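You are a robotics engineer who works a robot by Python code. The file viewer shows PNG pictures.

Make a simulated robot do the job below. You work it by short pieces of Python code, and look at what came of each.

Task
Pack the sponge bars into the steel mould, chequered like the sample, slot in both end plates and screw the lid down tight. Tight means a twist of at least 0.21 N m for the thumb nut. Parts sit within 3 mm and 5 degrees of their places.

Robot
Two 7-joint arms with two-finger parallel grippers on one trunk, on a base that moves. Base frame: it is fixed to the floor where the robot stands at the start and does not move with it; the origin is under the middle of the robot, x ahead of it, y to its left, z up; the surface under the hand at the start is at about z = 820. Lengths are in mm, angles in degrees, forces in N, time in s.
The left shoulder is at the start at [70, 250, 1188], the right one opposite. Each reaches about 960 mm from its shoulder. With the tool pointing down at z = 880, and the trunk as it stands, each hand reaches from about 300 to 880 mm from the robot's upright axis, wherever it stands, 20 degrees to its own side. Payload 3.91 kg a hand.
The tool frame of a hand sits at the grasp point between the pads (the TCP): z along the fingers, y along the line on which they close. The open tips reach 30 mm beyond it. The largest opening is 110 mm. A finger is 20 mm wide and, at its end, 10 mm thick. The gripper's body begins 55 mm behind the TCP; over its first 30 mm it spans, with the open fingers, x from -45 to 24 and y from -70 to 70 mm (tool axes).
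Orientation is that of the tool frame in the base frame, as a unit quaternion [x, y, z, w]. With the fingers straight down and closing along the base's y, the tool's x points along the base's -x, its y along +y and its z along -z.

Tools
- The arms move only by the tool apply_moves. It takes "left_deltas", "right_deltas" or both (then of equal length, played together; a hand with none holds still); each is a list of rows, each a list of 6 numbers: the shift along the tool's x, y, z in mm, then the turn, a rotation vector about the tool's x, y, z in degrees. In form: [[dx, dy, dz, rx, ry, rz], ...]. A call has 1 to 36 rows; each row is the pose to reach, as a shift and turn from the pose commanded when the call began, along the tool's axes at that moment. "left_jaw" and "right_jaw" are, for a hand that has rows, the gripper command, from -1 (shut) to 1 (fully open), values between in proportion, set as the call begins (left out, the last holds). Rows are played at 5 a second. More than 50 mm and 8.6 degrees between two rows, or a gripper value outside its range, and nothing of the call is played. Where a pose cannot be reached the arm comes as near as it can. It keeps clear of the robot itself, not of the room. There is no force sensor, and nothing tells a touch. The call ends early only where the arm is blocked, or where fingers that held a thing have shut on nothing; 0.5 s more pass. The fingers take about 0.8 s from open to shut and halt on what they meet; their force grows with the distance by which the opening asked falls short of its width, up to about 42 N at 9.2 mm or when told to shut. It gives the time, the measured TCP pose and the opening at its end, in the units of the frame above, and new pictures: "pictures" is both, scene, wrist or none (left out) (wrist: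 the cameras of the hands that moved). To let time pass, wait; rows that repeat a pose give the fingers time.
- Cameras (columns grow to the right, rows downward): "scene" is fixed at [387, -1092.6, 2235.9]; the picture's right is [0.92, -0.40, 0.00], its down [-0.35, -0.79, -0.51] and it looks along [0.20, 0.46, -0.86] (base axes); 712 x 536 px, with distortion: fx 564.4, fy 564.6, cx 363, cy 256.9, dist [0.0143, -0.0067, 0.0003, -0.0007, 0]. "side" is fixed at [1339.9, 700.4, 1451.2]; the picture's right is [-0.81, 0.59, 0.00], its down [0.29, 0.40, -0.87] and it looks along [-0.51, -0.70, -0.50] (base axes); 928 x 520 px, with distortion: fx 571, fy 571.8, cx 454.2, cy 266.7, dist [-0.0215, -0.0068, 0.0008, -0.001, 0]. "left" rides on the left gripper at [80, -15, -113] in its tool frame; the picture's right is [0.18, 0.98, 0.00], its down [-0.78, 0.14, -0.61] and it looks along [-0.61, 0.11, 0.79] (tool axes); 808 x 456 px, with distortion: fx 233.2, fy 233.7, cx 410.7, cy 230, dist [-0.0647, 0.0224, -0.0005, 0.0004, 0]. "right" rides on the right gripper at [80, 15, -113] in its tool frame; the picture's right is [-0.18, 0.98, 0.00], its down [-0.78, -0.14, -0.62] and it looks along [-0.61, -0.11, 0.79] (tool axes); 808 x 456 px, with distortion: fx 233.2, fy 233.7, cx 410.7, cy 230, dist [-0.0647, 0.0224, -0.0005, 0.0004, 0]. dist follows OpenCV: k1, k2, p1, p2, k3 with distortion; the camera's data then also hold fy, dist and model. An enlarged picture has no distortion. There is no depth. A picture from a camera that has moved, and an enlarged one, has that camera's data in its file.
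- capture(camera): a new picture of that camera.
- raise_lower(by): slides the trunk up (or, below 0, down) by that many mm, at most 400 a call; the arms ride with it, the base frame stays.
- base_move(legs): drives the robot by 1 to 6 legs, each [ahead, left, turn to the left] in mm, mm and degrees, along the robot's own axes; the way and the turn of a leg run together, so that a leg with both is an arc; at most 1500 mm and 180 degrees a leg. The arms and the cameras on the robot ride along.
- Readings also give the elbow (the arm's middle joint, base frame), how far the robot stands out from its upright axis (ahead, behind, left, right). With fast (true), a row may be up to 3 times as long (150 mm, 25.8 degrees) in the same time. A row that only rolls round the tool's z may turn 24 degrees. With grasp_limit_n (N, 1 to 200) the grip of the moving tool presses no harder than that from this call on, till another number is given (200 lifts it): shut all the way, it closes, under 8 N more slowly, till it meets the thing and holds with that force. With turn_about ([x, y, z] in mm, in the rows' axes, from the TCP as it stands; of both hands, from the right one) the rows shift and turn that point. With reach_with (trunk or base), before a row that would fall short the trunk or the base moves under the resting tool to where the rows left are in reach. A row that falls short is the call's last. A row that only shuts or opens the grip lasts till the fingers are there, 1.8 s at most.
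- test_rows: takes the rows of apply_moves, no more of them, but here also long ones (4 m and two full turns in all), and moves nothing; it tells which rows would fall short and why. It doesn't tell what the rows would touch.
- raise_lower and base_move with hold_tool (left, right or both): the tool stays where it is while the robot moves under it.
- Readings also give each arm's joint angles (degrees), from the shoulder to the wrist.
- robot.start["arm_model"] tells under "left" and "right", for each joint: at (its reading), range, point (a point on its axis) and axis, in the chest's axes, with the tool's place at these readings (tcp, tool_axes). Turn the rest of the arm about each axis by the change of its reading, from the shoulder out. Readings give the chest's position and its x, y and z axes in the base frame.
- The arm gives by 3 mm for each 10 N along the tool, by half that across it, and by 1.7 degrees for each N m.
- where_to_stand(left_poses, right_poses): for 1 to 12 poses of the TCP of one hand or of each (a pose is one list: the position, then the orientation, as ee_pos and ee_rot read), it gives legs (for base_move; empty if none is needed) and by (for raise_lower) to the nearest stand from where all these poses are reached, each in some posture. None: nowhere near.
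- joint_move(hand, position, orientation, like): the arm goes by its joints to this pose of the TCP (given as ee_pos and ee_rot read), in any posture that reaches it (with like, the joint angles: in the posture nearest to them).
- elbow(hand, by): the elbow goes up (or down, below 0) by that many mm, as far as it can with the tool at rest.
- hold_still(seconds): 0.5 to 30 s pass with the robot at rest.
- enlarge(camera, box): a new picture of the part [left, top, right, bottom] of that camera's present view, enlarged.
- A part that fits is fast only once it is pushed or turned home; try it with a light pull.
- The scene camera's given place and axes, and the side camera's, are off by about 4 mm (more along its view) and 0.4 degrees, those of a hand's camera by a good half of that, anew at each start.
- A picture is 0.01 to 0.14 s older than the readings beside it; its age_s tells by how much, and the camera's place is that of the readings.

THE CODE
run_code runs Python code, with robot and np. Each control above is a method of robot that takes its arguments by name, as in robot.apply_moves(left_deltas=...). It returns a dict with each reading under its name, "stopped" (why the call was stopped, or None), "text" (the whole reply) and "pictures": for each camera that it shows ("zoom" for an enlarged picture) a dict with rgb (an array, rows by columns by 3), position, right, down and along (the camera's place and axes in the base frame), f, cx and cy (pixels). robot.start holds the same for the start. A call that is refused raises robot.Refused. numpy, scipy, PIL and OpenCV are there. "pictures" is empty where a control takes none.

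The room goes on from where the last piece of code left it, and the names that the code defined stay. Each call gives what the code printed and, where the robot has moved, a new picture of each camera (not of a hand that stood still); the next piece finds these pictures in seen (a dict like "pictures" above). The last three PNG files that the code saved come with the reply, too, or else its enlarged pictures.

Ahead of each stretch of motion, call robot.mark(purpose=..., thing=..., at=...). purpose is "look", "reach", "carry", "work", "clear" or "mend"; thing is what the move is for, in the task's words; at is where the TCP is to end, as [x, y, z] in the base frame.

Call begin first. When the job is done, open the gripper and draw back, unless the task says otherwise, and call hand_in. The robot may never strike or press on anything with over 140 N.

Request:
begin()

```text
The code runs in /workdir/runs/start0.
time: 0.0
left_ee_pos: [543.2, -4.1, 1138.0]
left_ee_rot: [-0.002, 1.0, 0.0, 0.0]
left_grip_width: 110.2
left_joint angles: [108.2, 17.9, -91.7, 94.9, -72.5, 92.3, -102.8]
left_elbow: [437.5, 354.9, 1308.9]
right_ee_pos: [352.8, -433.7, 1144.3]
right_ee_rot: [0.0, 1.0, 0.001, 0.001]
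right_grip_width: 109.9
right_joint angles: [42.0, 92.0, -15.2, 129.6, -71.1, 109.2, -138.2]
right_elbow: [78.4, -649.1, 1207.8]
trunk travel left (down, up): [-623.0, 317.0]
robot x, y, heading: [-0.5, -1.9, 0.0]
stands out: [589.0, 290.0, 415.0, 726.0]
chest position: [4.5, -2.0, 1188.3]
chest axes: [[1.0, 0.0, -0.0031], [0.0, 1.0, 0.0016], [0.0031, -0.0016, 1.0]]
at 0 s; pictures: scene, right, left, side
```

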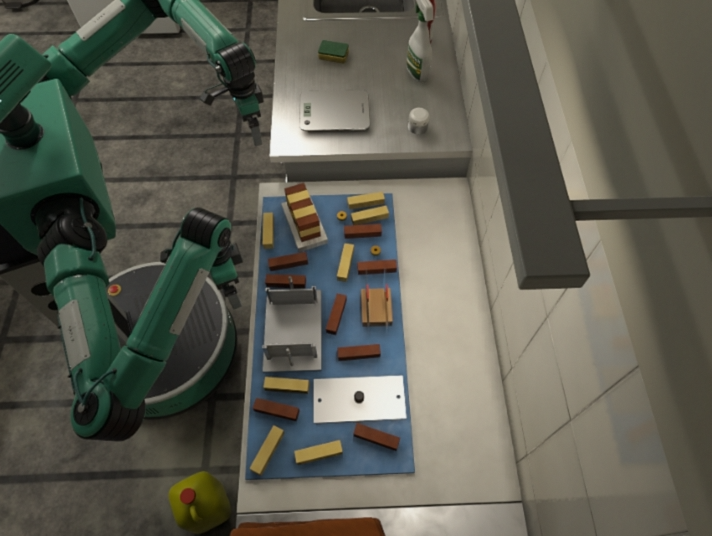

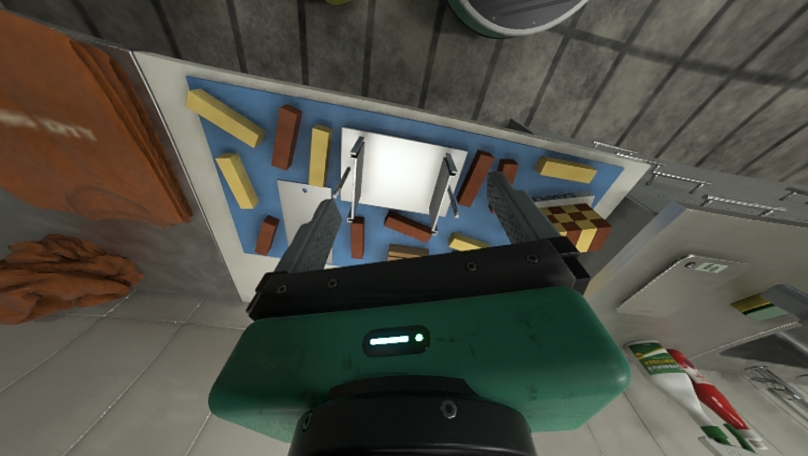

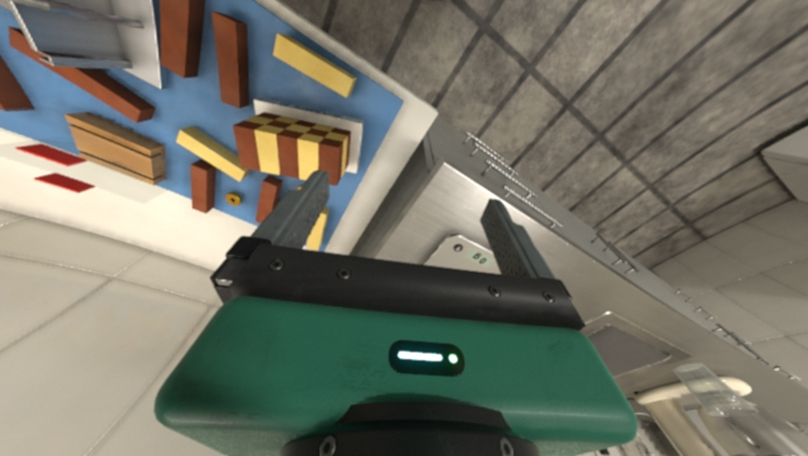

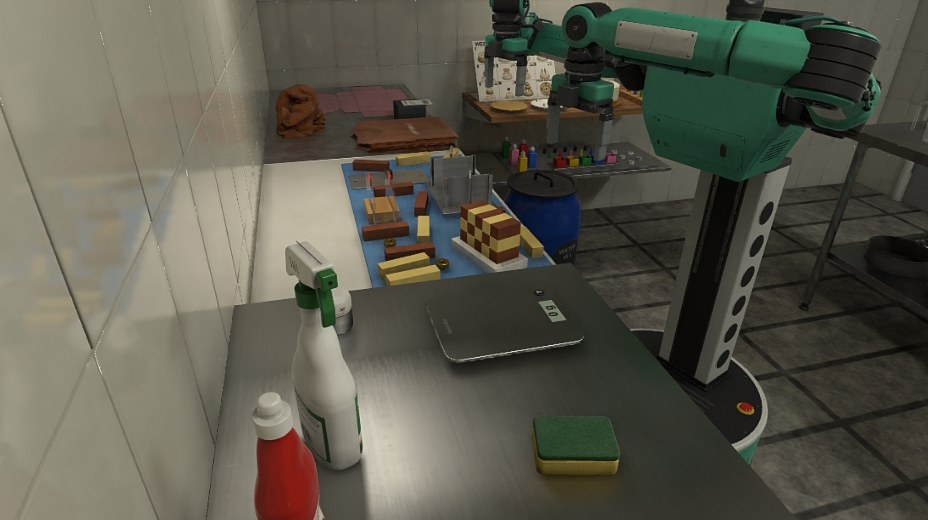

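```python
from PIL import Image
import cv2
print(robot.start.keys())
print(robot.start['arm_model'])
def sv(p,name):
    Image.fromarray(p['rgb']).save(name)
Z={}
def zoom(cam,box,name):
    r=robot.enlarge(camera=cam,box=box)
    p=r['pictures']['zoom']; Z[name]=p; sv(p,name+'.png')
    print(name,p['rgb'].shape,{k:v for k,v in p.items() if k!='rgb'})
    return p
zoom('scene',[240,170,420,330],'s1')
zoom('scene',[235,320,425,485],'s2')
zoom('side',[335,135,565,300],'d1')
for k,p in robot.start['pictures'].items(): print(k,{a:b for a,b in p.items() if a!='rgb'})
```

```text
dict_keys(['stopped', 'text', 'time', 'left_ee_pos', 'left_ee_rot', 'left_grip_width', 'left_joint angles', 'left_elbow', 'right_ee_pos', 'right_ee_rot', 'right_grip_width', 'right_joint angles', 'right_elbow', 'trunk travel left (down, up)', 'robot x, y, heading', 'stands out', 'chest position', 'chest axes', 'pictures', 'arm_model'])
{'left': {'at': [108.2, 17.89, -91.69, 94.89, -72.54, 92.34, -102.81], 'range': [[-66.0, 170.0], [-23.0, 147.0], [-147.0, 147.0], [2.0, 144.0], [-164.0, 164.0], [-115.0, 115.0], [-172.0, 172.0]], 'point': [[66.3, 176.3, 0.3], [66.3, 251.9, 0.1], [174.7, 288.8, 36.1], [433.6, 355.9, 121.4], [478.5, 245.1, 132.7], [534.5, 0.1, 143.9], [534.8, 0.0, 88.9]], 'axis': [[0.0, -1.0, 0.0016], [-0.3153, 0.0015, 0.949], [-0.9031, -0.3076, -0.2996], [0.3066, 0.0266, -0.9515], [-0.2226, 0.9739, -0.0445], [0.9748, 0.223, 0.0049], [-0.0056, 0.0024, 1.0]], 'slides': [False, False, False, False, False, False, False], 'tcp': [535.5, -0.4, -46.1], 'tool_axes': [[-1.0, -0.0013, -0.0056], [-0.0013, 1.0, -0.0024], [0.0056, -0.0024, -1.0]]}, 'right': {'at': [42.0, 92.03, -15.18, 129.61, -71.1, 109.22, -138.16], 'range': [[-66.0, 170.0], [-23.0, 147.0], [-147.0, 147.0], [2.0, 144.0], [-164.0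, 164.0], [-115.0, 115.0], [-172.0, 172.0]], 'point': [[66.3, -172.5, 0.8], [66.3, -248.1, 0.9], [63.5, -368.0, 4.3], [74.6, -648.0, 21.1], [168.7, -588.8, 66.7], [345.2, -430.2, 150.2], [345.5, -430.3, 95.2]], 'axis': [[0.0, -1.0, 0.0016], [-0.7411, -0.0011, -0.6714], [-0.0238, -0.9993, 0.0278], [-0.4536, 0.0356, 0.8905], [0.7015, 0.6306, 0.3321], [-0.667, 0.745, -0.0057], [0.0061, -0.0022, -1.0]], 'slides': [False, False, False, False, False, False, False], 'tcp': [346.3, -430.6, -39.8], 'tool_axes': [[-1.0, 0.0, -0.0061], [0.0, 1.0, -0.0022], [0.0061, -0.0022, -1.0]]}}
s1 (539, 712, 3) {'position': array([  387. , -1092.6,  2235.9]), 'right': array([ 0.9155, -0.4024,  0.    ]), 'down': array([-0.3468, -0.7889, -0.5073]), 'along': array([ 0.2041,  0.4644, -0.8618]), 'f': 1902.3, 'cx': 466.9, 'cy': 292.6, 'age_s': 0.096}
s2 (539, 712, 3) {'position': array([  387. , -1092.6,  2235.9]), 'right': array([ 0.9155, -0.4024,  0.    ]), 'down': array([-0.3468, -0.7889, -0.5073]), 'along': array([ 0.2041,  0.4644, -0.8618]), 'f': 1849.1, 'cx': 463.7, 'cy': -206.6, 'age_s': 0.096}
d1 (518, 928, 3) {'position': array([1339.9,  700.4, 1451.2]), 'right': array([-0.8072,  0.5902,  0.    ]), 'down': array([ 0.2926,  0.4002, -0.8685]), 'along': array([-0.5126, -0.7011, -0.4957]), 'f': 1792.2, 'cx': 476.9, 'cy': 413.9, 'age_s': 0.105}
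scene {'position': array([  387. , -1092.6,  2235.9]), 'right': array([ 0.9155, -0.4024,  0.    ]), 'down': array([-0.3468, -0.7889, -0.5073]), 'along': array([ 0.2041,  0.4644, -0.8618]), 'f': 564.4, 'cx': 363.0, 'cy': 256.9, 'fy': 564.6, 'dist': array([ 0.0143, -0.0067,  0.0003, -0.0007,  0.    ]), 'model': 'radial', 'age_s': 0.096}
right {'position': array([ 272.3, -419.7, 1258.3]), 'right': array([1.769e-01, 9.842e-01, 6.000e-04]), 'down': array([ 0.7764, -0.14  ,  0.6145]), 'along': array([ 0.605 , -0.1082, -0.7889]), 'f': 233.2, 'cx': 410.7, 'cy': 230.0, 'fy': 233.7, 'dist': array([-0.0647,  0.0224, -0.0005,  0.0004,  0.    ]), 'model': 'radial', 'age_s': 0.104}
left {'position': array([ 462.5,  -20.2, 1251.9]), 'right': array([-0.1792,  0.9838,  0.0019]), 'down': array([0.776 , 0.1402, 0.6149]), 'along': array([ 0.6047,  0.1116, -0.7886]), 'f': 233.2, 'cx': 410.7, 'cy': 230.0, 'fy': 233.7, 'dist': array([-0.0647,  0.0224, -0.0005,  0.0004,  0.    ]), 'model': 'radial', 'age_s': 0.126}
side {'position': array([1339.9,  700.4, 1451.2]), 'right': array([-0.8072,  0.5902,  0.    ]), 'down': array([ 0.2926,  0.4002, -0.8685]), 'along': array([-0.5126, -0.7011, -0.4957]), 'f': 571.0, 'cx': 454.2, 'cy': 266.7, 'fy': 571.8, 'dist': array([-0.0215, -0.0068,  0.0008, -0.001 ,  0.    ]), 'model': 'radial', 'age_s': 0.105}
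at 0 s; pictures: s1.png, s2.png, d1.png
```

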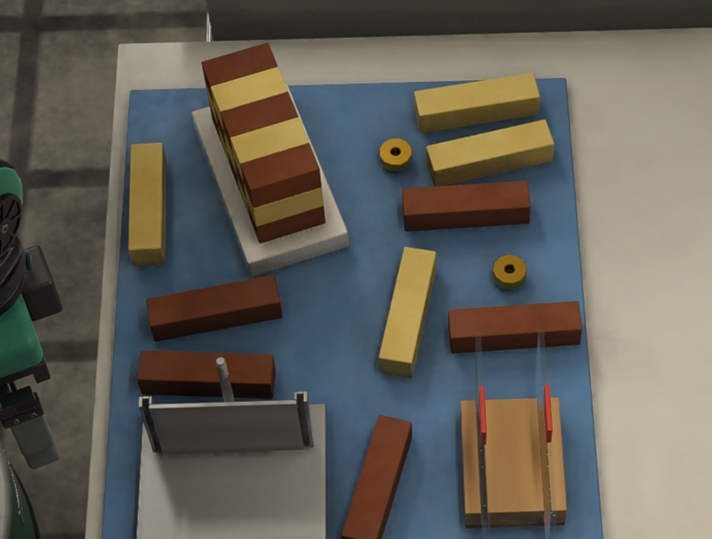

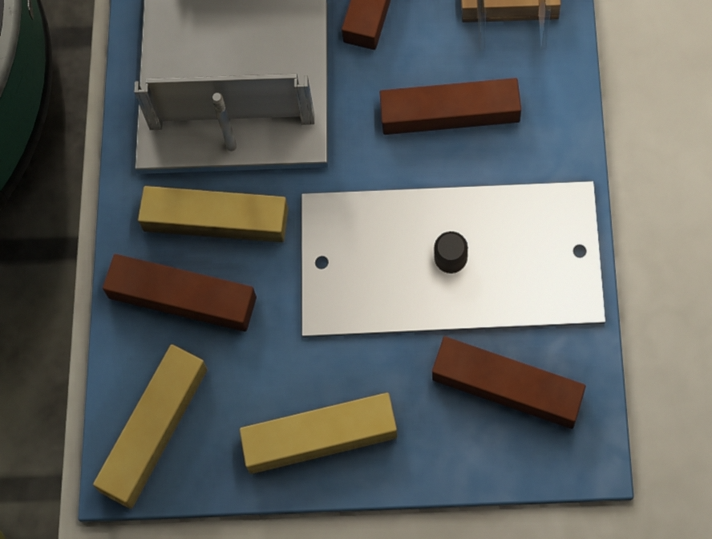

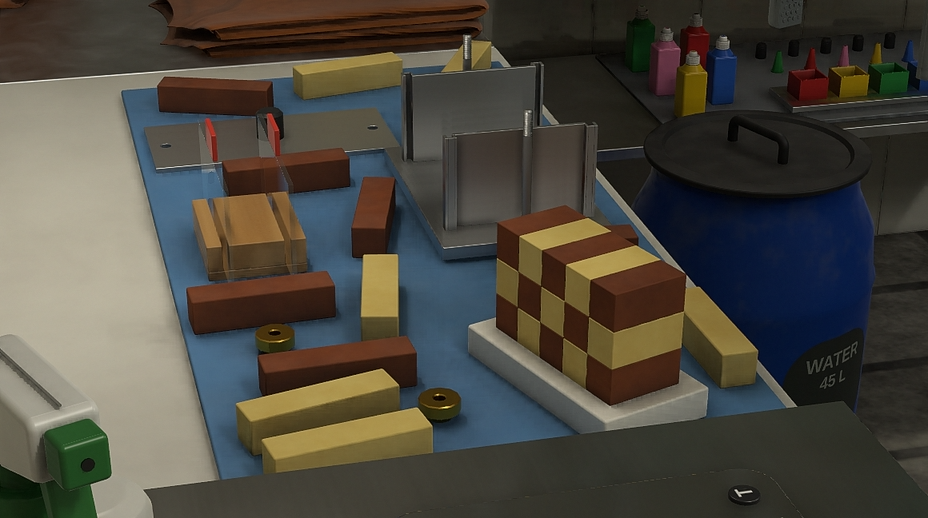

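```python
zoom('scene',[250,270,370,375],'s3')
zoom('side',[415,140,515,225],'d2')
zoom('right',[325,110,485,250],'r1')
```

```text
s3 (539, 712, 3) {'position': array([  387. , -1092.6,  2235.9]), 'right': array([ 0.9155, -0.4024,  0.    ]), 'down': array([-0.3468, -0.7889, -0.5073]), 'along': array([ 0.2041,  0.4644, -0.8618]), 'f': 2897.3, 'cx': 627.6, 'cy': -67.0, 'age_s': 0.096}
d2 (518, 928, 3) {'position': array([1339.9,  700.4, 1451.2]), 'right': array([-0.8072,  0.5902,  0.    ]), 'down': array([ 0.2926,  0.4002, -0.8685]), 'along': array([-0.5126, -0.7011, -0.4957]), 'f': 3477.0, 'cx': 397.6, 'cy': 772.1, 'age_s': 0.105}
r1 (455, 808, 3) {'position': array([ 272.3, -419.7, 1258.3]), 'right': array([1.769e-01, 9.842e-01, 6.000e-04]), 'down': array([ 0.7764, -0.14  ,  0.6145]), 'along': array([ 0.605 , -0.1082, -0.7889]), 'f': 744.4, 'cx': 422.9, 'cy': 390.9, 'age_s': 0.104}
at 0 s; pictures: s3.png, d2.png, r1.png
```

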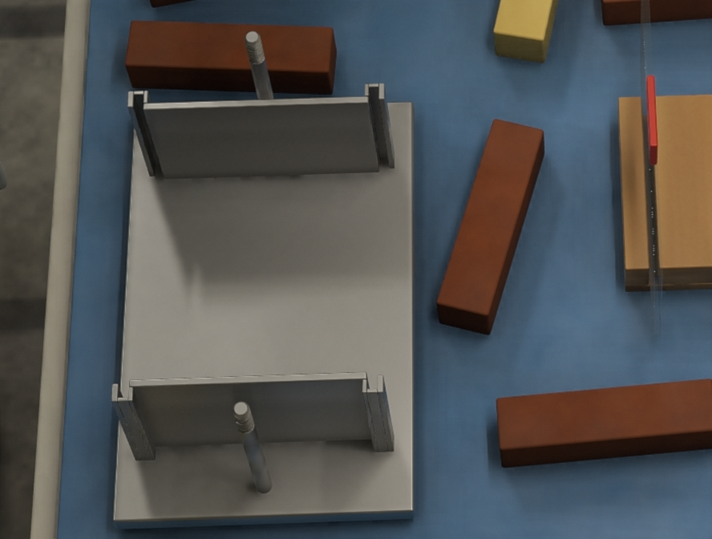

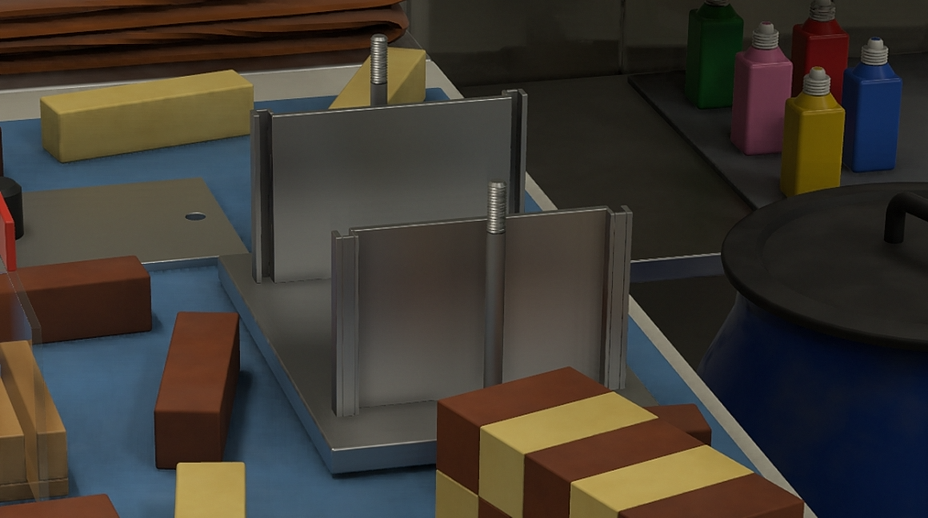

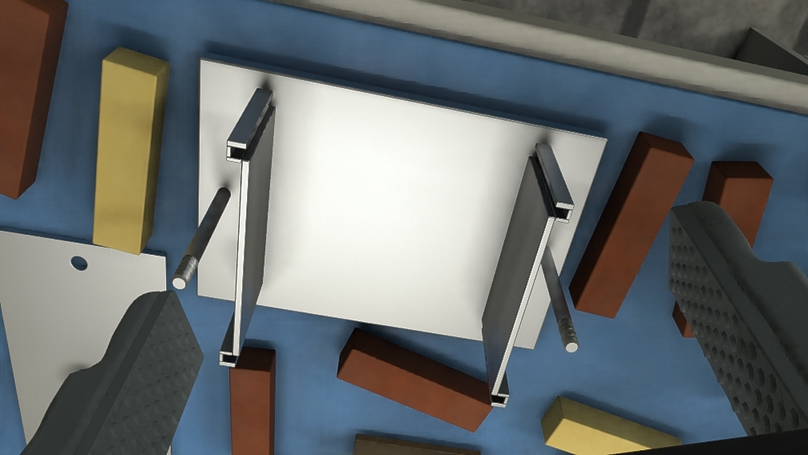

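```python
zoom('side',[345,155,435,250],'d3')
zoom('left',[0,80,260,226],'l1')
zoom('left',[0,0,200,112],'l2')
```

```text
d3 (518, 928, 3) {'position': array([1339.9,  700.4, 1451.2]), 'right': array([-0.8072,  0.5902,  0.    ]), 'down': array([ 0.2926,  0.4002, -0.8685]), 'along': array([-0.5126, -0.7011, -0.4957]), 'f': 3113.1, 'cx': 814.5, 'cy': 609.2, 'age_s': 0.105}
l1 (455, 808, 3) {'position': array([ 462.5,  -20.2, 1251.9]), 'right': array([-0.1792,  0.9838,  0.0019]), 'down': array([0.776 , 0.1402, 0.6149]), 'along': array([ 0.6047,  0.1116, -0.7886]), 'f': 697.3, 'cx': 1243.6, 'cy': 465.9, 'age_s': 0.126}
l2 (455, 808, 3) {'position': array([ 462.5,  -20.2, 1251.9]), 'right': array([-0.1792,  0.9838,  0.0019]), 'down': array([0.776 , 0.1402, 0.6149]), 'along': array([ 0.6047,  0.1116, -0.7886]), 'f': 854.7, 'cx': 1543.4, 'cy': 876.0, 'age_s': 0.126}
at 0 s; pictures: d3.png, l1.png, l2.png
```

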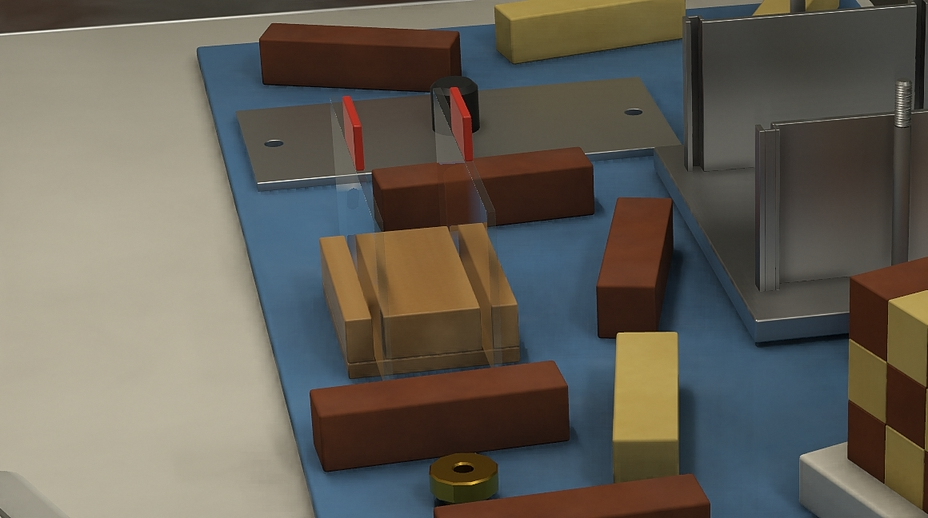

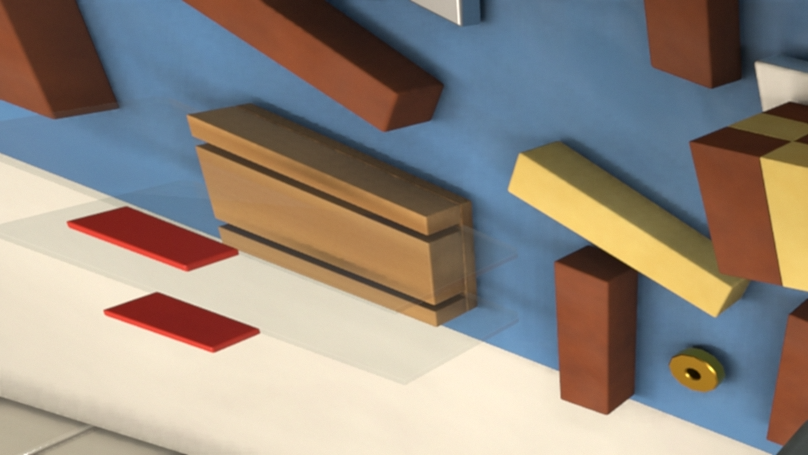

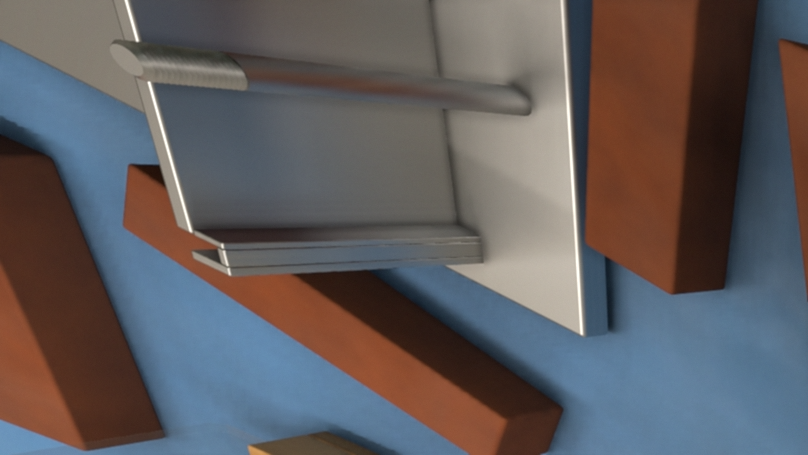

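```python
from scipy.spatial.transform import Rotation as Rot
from scipy.optimize import least_squares
np.set_printoptions(precision=2,suppress=True,linewidth=160)
def Rc(p):
    R=np.array([p['right'],p['down'],p['along']],float).T
    u,s,vt=np.linalg.svd(R); return u@vt
def ray(p,u,v):
    if 'dist' in p:
        K=np.array([[p['f'],0,p['cx']],[0,p['fy'],p['cy']],[0,0,1.]])
        x,y=cv2.undistortPointsIter(np.array([[[u,v]]],float),K,np.array(p['dist']),None,None,(3,100,1e-9))[0,0]
    else: x,y=(u-p['cx'])/p['f'],(v-p['cy'])/p['f']
    d=Rc(p)@np.array([x,y,1.]); return np.array(p['position'],float),d/np.linalg.norm(d)
def proj(p,X):
    X=np.atleast_2d(np.array(X,float)); c=(X-p['position'])@Rc(p)
    if 'dist' in p:
        K=np.array([[p['f'],0,p['cx']],[0,p['fy'],p['cy']],[0,0,1.]])
        return cv2.projectPoints(c,np.zeros(3),np.zeros(3),K,np.array(p['dist']))[0][:,0]
    return np.c_[p['f']*c[:,0]/c[:,2]+p['cx'],p['f']*c[:,1]/c[:,2]+p['cy']]
def onz(p,u,v,z):
    o,d=ray(p,u,v); return o+d*(z-o[2])/d[2]
def tri(obs):
    A=np.zeros((3,3));b=np.zeros(3);L=[]
    for p,u,v in obs:
        if isinstance(p,str): p=Z[p]
        o,d=ray(p,u,v);M=np.eye(3)-np.outer(d,d);A+=M;b+=M@o;L.append((o,M))
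    X=np.linalg.solve(A,b)
    return X,np.array([np.linalg.norm(M@(X-o)) for o,M in L])
print('studA',tri([('s3',252,37),('d2',497,184),('r1',572,347),('l2',127,58)]))
print('studB',tri([('s3',240,408),('d2',379,37),('r1',179,284)]))
print('base c1',tri([('s3',412,102),('d2',331,450),('r1',533,349),('l2',584,335)]))
print('base c2',tri([('s3',412,510),('d2',219,257),('r1',198,295)]))
print('base c3',tri([('s3',114,520),('r1',201,59)]))
print('bar',tri([('s3',494,119),('d2',226,413)]),tri([('s3',544,129),('d2',155,412),('r1',476,431),('l1',386,131)]),tri([('s3',490,317),('d2',177,312),('r1',337,377)]),tri([('s3',438,306),('d2',238,312)]))
print('lid holes',tri([('s2',321.5,262),('d3',633,112),('r1',79,263)]),tri([('s2',579.5,251),('d3',274,143)]))
print('nuts',tri([('s1',395,151),('d1',439,397)]),tri([('s1',509.5,268),('d1',275,332),('l1',694,374)]))
```

```text
studA (array([ 495.81, -381.78,  949.6 ]), array([3.36, 1.69, 1.71, 1.5 ]))
studB (array([ 423.56, -564.13,  950.84]), array([2.88, 1.98, 1.41]))
base c1 (array([ 570.16, -395.29,  843.26]), array([3.72, 2.72, 2.13, 1.42]))
base c2 (array([ 486.85, -605.6 ,  844.14]), array([3.14, 2.74, 1.31]))
base c3 (array([ 348.85, -551.11,  848.92]), array([2.88, 2.88]))
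bar (array([ 603.3 , -427.1 ,  857.65]), array([1.32, 1.32])) (array([ 625.84, -444.05,  856.83]), array([2.33, 3.12, 2.46, 1.12])) (array([ 558.78, -530.81,  857.38]), array([1.71, 2.78, 1.42])) (array([ 536.81, -515.48,  858.19]), array([2.2, 2.2]))
lid holes (array([ 455.18, -675.32,  835.92]), array([3.41, 2.66, 1.67])) (array([ 638.4 , -748.2 ,  837.08]), array([2.86, 2.86]))
nuts (array([ 719.06, -187.33,  847.11]), array([3.48, 3.48])) (array([ 761.64, -337.81,  847.35]), array([2.91, 3.13, 0.6 ]))
at 0 s; pictures: none, as the robot has not moved
```

```python
def mosaic(cam,box,S=6.0,quiet=True):
    """undistorted S-times picture of a raw-image box, stitched from enlargements"""
    raw=robot.capture(camera=cam)['pictures'][cam]
    H,W=raw['rgb'].shape[:2]
    tw,th=W/S*0.86,H/S*0.86
    nx=max(1,int(np.ceil((box[2]-box[0])/(tw*0.85)))); ny=max(1,int(np.ceil((box[3]-box[1])/(th*0.85))))
    xs=np.linspace(box[0],max(box[0],box[2]-tw),nx); ys=np.linspace(box[1],max(box[1],box[3]-th),ny)
    tiles=[]
    for y in ys:
        for x in xs:
            b=[int(max(0,x)),int(max(0,y)),int(min(W,x+tw)),int(min(H,y+th))]
            tiles.append(robot.enlarge(camera=cam,box=b)['pictures']['zoom'])
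    f=raw['f']*S
    lo=np.min([[-t['cx']/t['f'],-t['cy']/t['f']] for t in tiles],0); hi=np.max([[(t['rgb'].shape[1]-t['cx'])/t['f'],(t['rgb'].shape[0]-t['cy'])/t['f']] for t in tiles],0)
    cx,cy=np.round(-lo*f); w,h=((hi-lo)*f).astype(int)
    acc=np.zeros((h,w,3),np.float32); ws=np.zeros((h,w),np.float32)
    for t in tiles:
        s=f/t['f']; M=np.array([[s,0,cx-s*t['cx']],[0,s,cy-s*t['cy']]])
        hh,ww=t['rgb'].shape[:2]
        wt=np.minimum.outer(np.minimum(np.arange(hh),np.arange(hh)[::-1]),np.minimum(np.arange(ww),np.arange(ww)[::-1])).astype(np.float32)
        wt=np.clip(wt-2,0,60)
        a=cv2.warpAffine(t['rgb'].astype(np.float32),M,(w,h)); b=cv2.warpAffine(wt,M,(w,h))
        acc+=a*b[...,None]; ws+=b
    img=(acc/np.maximum(ws,1e-6)[...,None]).clip(0,255).astype(np.uint8)
    p={k:tiles[0][k] for k in('position','right','down','along')}; p.update(f=f,cx=cx,cy=cy,rgb=img,cam=cam,valid=ws>0)
    return p
import time
t=time.time()
M0={}
M0['scene']=mosaic('scene',[235,170,425,485])
M0['side']=mosaic('side',[335,135,565,300])
print(time.time()-t)
M0['right']=mosaic('right',[170,65,640,275],S=5)
M0['left']=mosaic('left',[0,0,410,255],S=4)
print(time.time()-t)
for k in M0: print(k,M0[k]['rgb'].shape); sv(M0[k],'m_'+k+'.png')
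```

```text
20.844783782958984
43.557403802871704
scene (1895, 1139, 3)
side (993, 1385, 3)
right (1100, 2467, 3)
left (1068, 1696, 3)
at 0 s; pictures: m_scene.png, m_side.png, m_left.png
```

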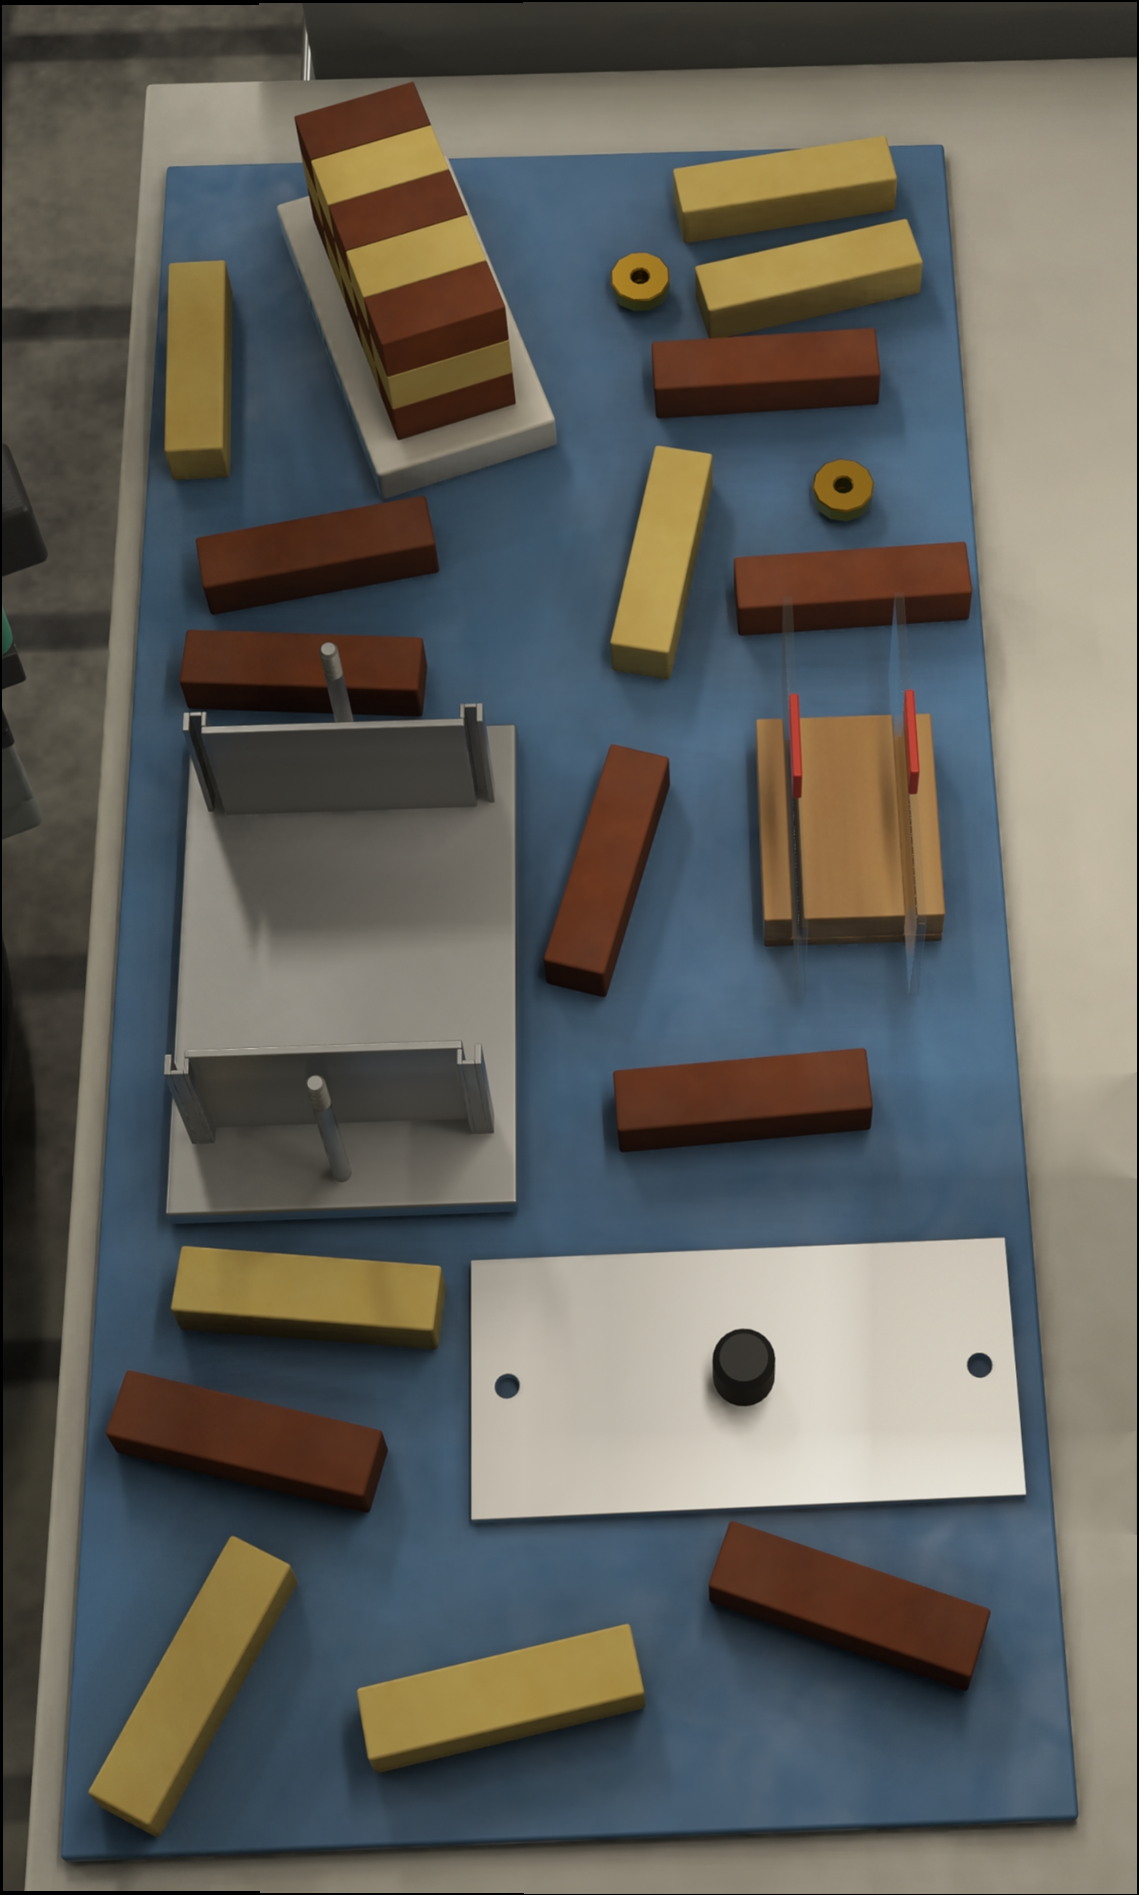

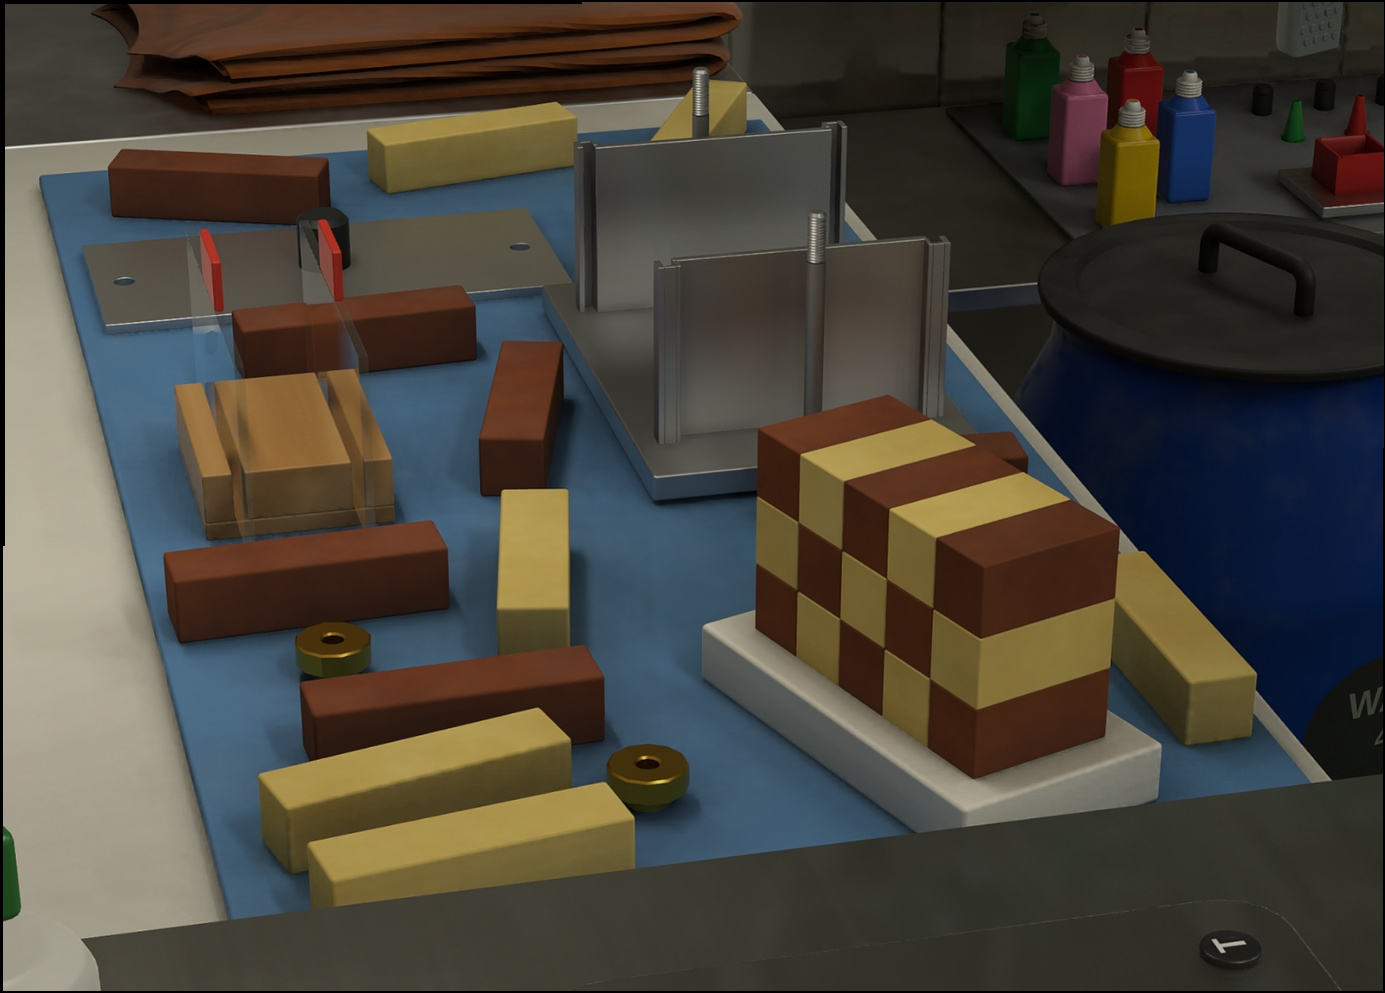

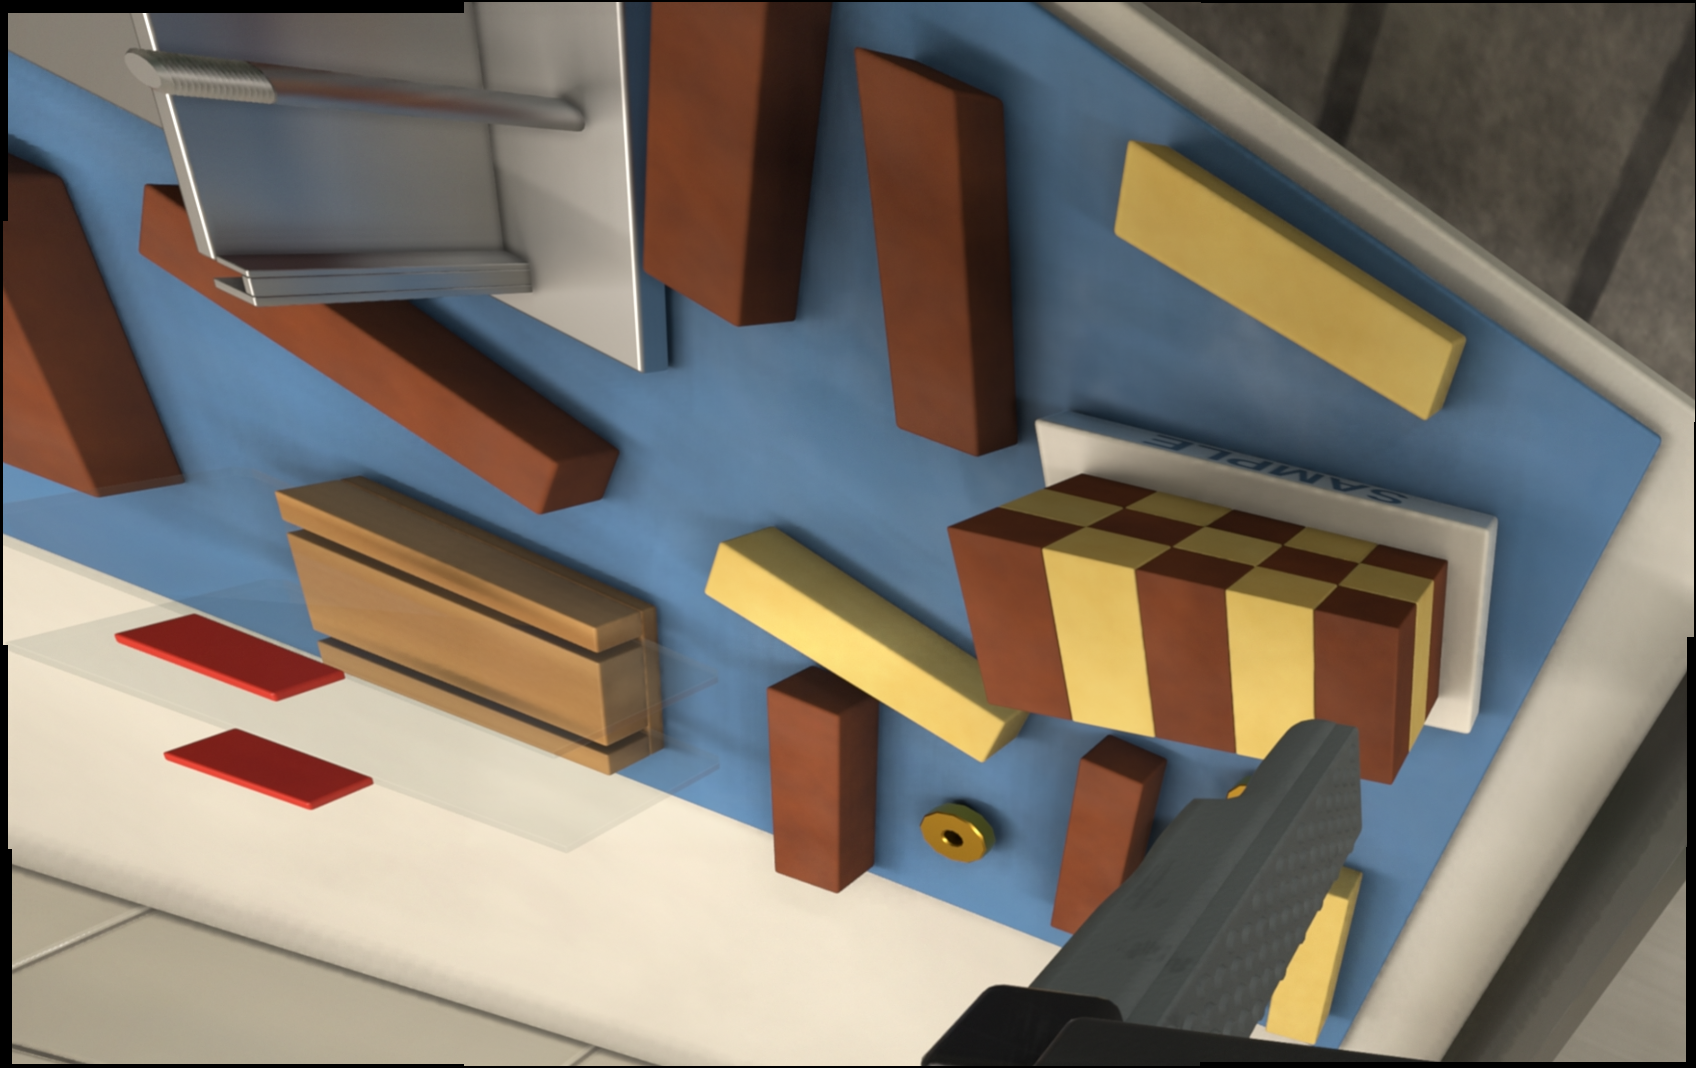

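View /workdir/runs/start0/m_right.png

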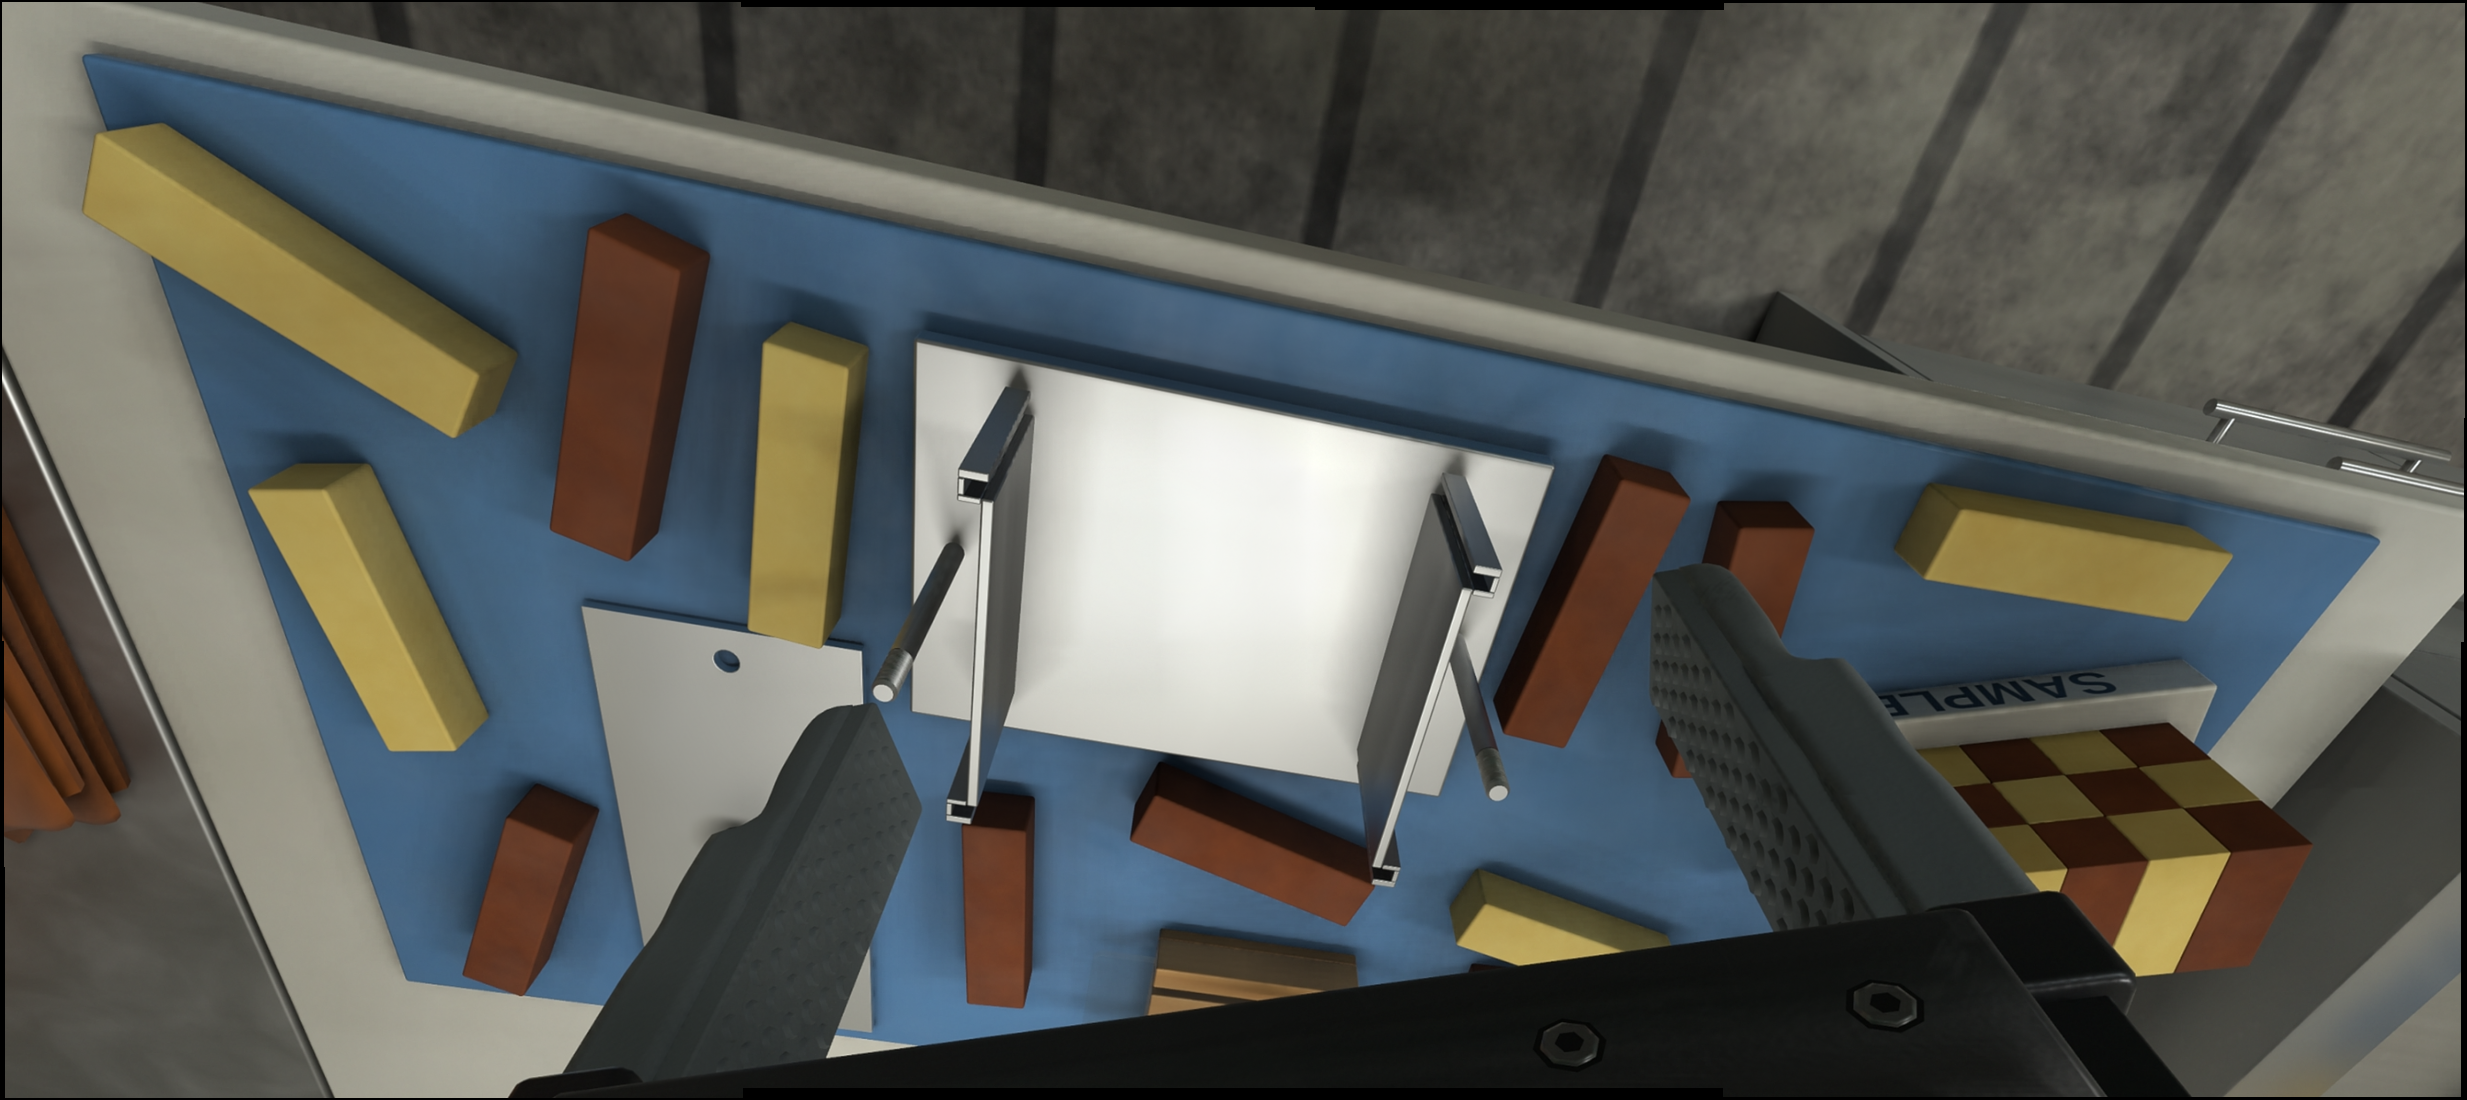

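```python
tops={'Y1':[(169,263),(225,260),(223,446),(165,450)],'Y2':[(674,169),(886,136),(897,177),(683,211)],'Y3':[(696,266),(907,219),(922,262),(709,308)],
'B1':[(652,342),(876,328),(880,373),(654,387)],'Y4':[(656,446),(712,454),(670,652),(612,644)],'B2':[(196,538),(426,496),(436,543),(204,586)],
'B3':[(186,630),(423,638),(420,686),(181,679)],'B4':[(734,559),(966,542),(972,589),(737,607)],'B5':[(611,744),(669,757),(604,974),(545,960)],
'B6':[(613,1071),(866,1048),(872,1103),(618,1127)],'Y5':[(182,1246),(441,1266),(434,1327),(171,1308)],'B7':[(127,1371),(382,1432),(365,1495),(107,1433)],
'Y6':[(232,1535),(291,1566),(150,1827),(89,1794)],'Y7':[(357,1690),(630,1624),(644,1691),(369,1759)],'B8':[(731,1521),(991,1611),(969,1677),(709,1585)]}
bars={}
for k,c in tops.items():
    P=np.array([onz(M0['scene'],u,v,857) for u,v in c]); e=np.roll(P,-1,0)-P; l=np.linalg.norm(e,axis=1)
    i=int(l[1]>l[0]); d=e[i]-e[i+2]; yaw=(np.degrees(np.arctan2(d[1],d[0]))+90)%180-90
    bars[k]=np.r_[P.mean(0)[:2],yaw]; print(k,bars[k],l)
```

```text
Y1 [ 498.25 -147.52   70.4 ] [ 27.65 108.76  27.69 109.2 ]
Y2 [ 805.23 -163.96  -12.73] [109.17  26.18 109.43  26.43]
Y3 [ 793.51 -219.3    -8.82] [108.84  27.   108.79  25.94]
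B1 [ 751.54 -261.54  -19.47] [109.8   26.3  109.88  26.17]
Y4 [ 664.24 -339.94   56.5 ] [ 27.25 109.2   27.25 109.5 ]
B2 [ 515.95 -270.75  -11.54] [109.75  26.53 109.85  26.68]
B3 [ 488.84 -327.52  -25.77] [110.31  25.13 110.27  25.71]
B4 [ 739.93 -389.1   -18.81] [109.68  25.51 110.23  25.86]
B5 [ 579.65 -477.46   52.14] [ 27.32 109.52  26.92 109.4 ]
B6 [ 591.32 -601.46  -18.13] [109.88  25.23 109.39  25.55]
Y5 [ 389.72 -609.02  -28.09] [109.54  26.07 110.11  26.7 ]
B7 [ 345.79 -656.39  -37.  ] [109.47  26.11 109.75  26.24]
Y6 [ 294.65 -739.79   40.69] [ 27.48 109.6   27.54 109.8 ]
Y7 [ 404.22 -793.21  -10.33] [109.73  26.36 109.57  26.66]
B8 [ 544.35 -815.9   -42.7 ] [109.45  27.1  108.66  26.71]
at 0 s; pictures: none, as the robot has not moved
```

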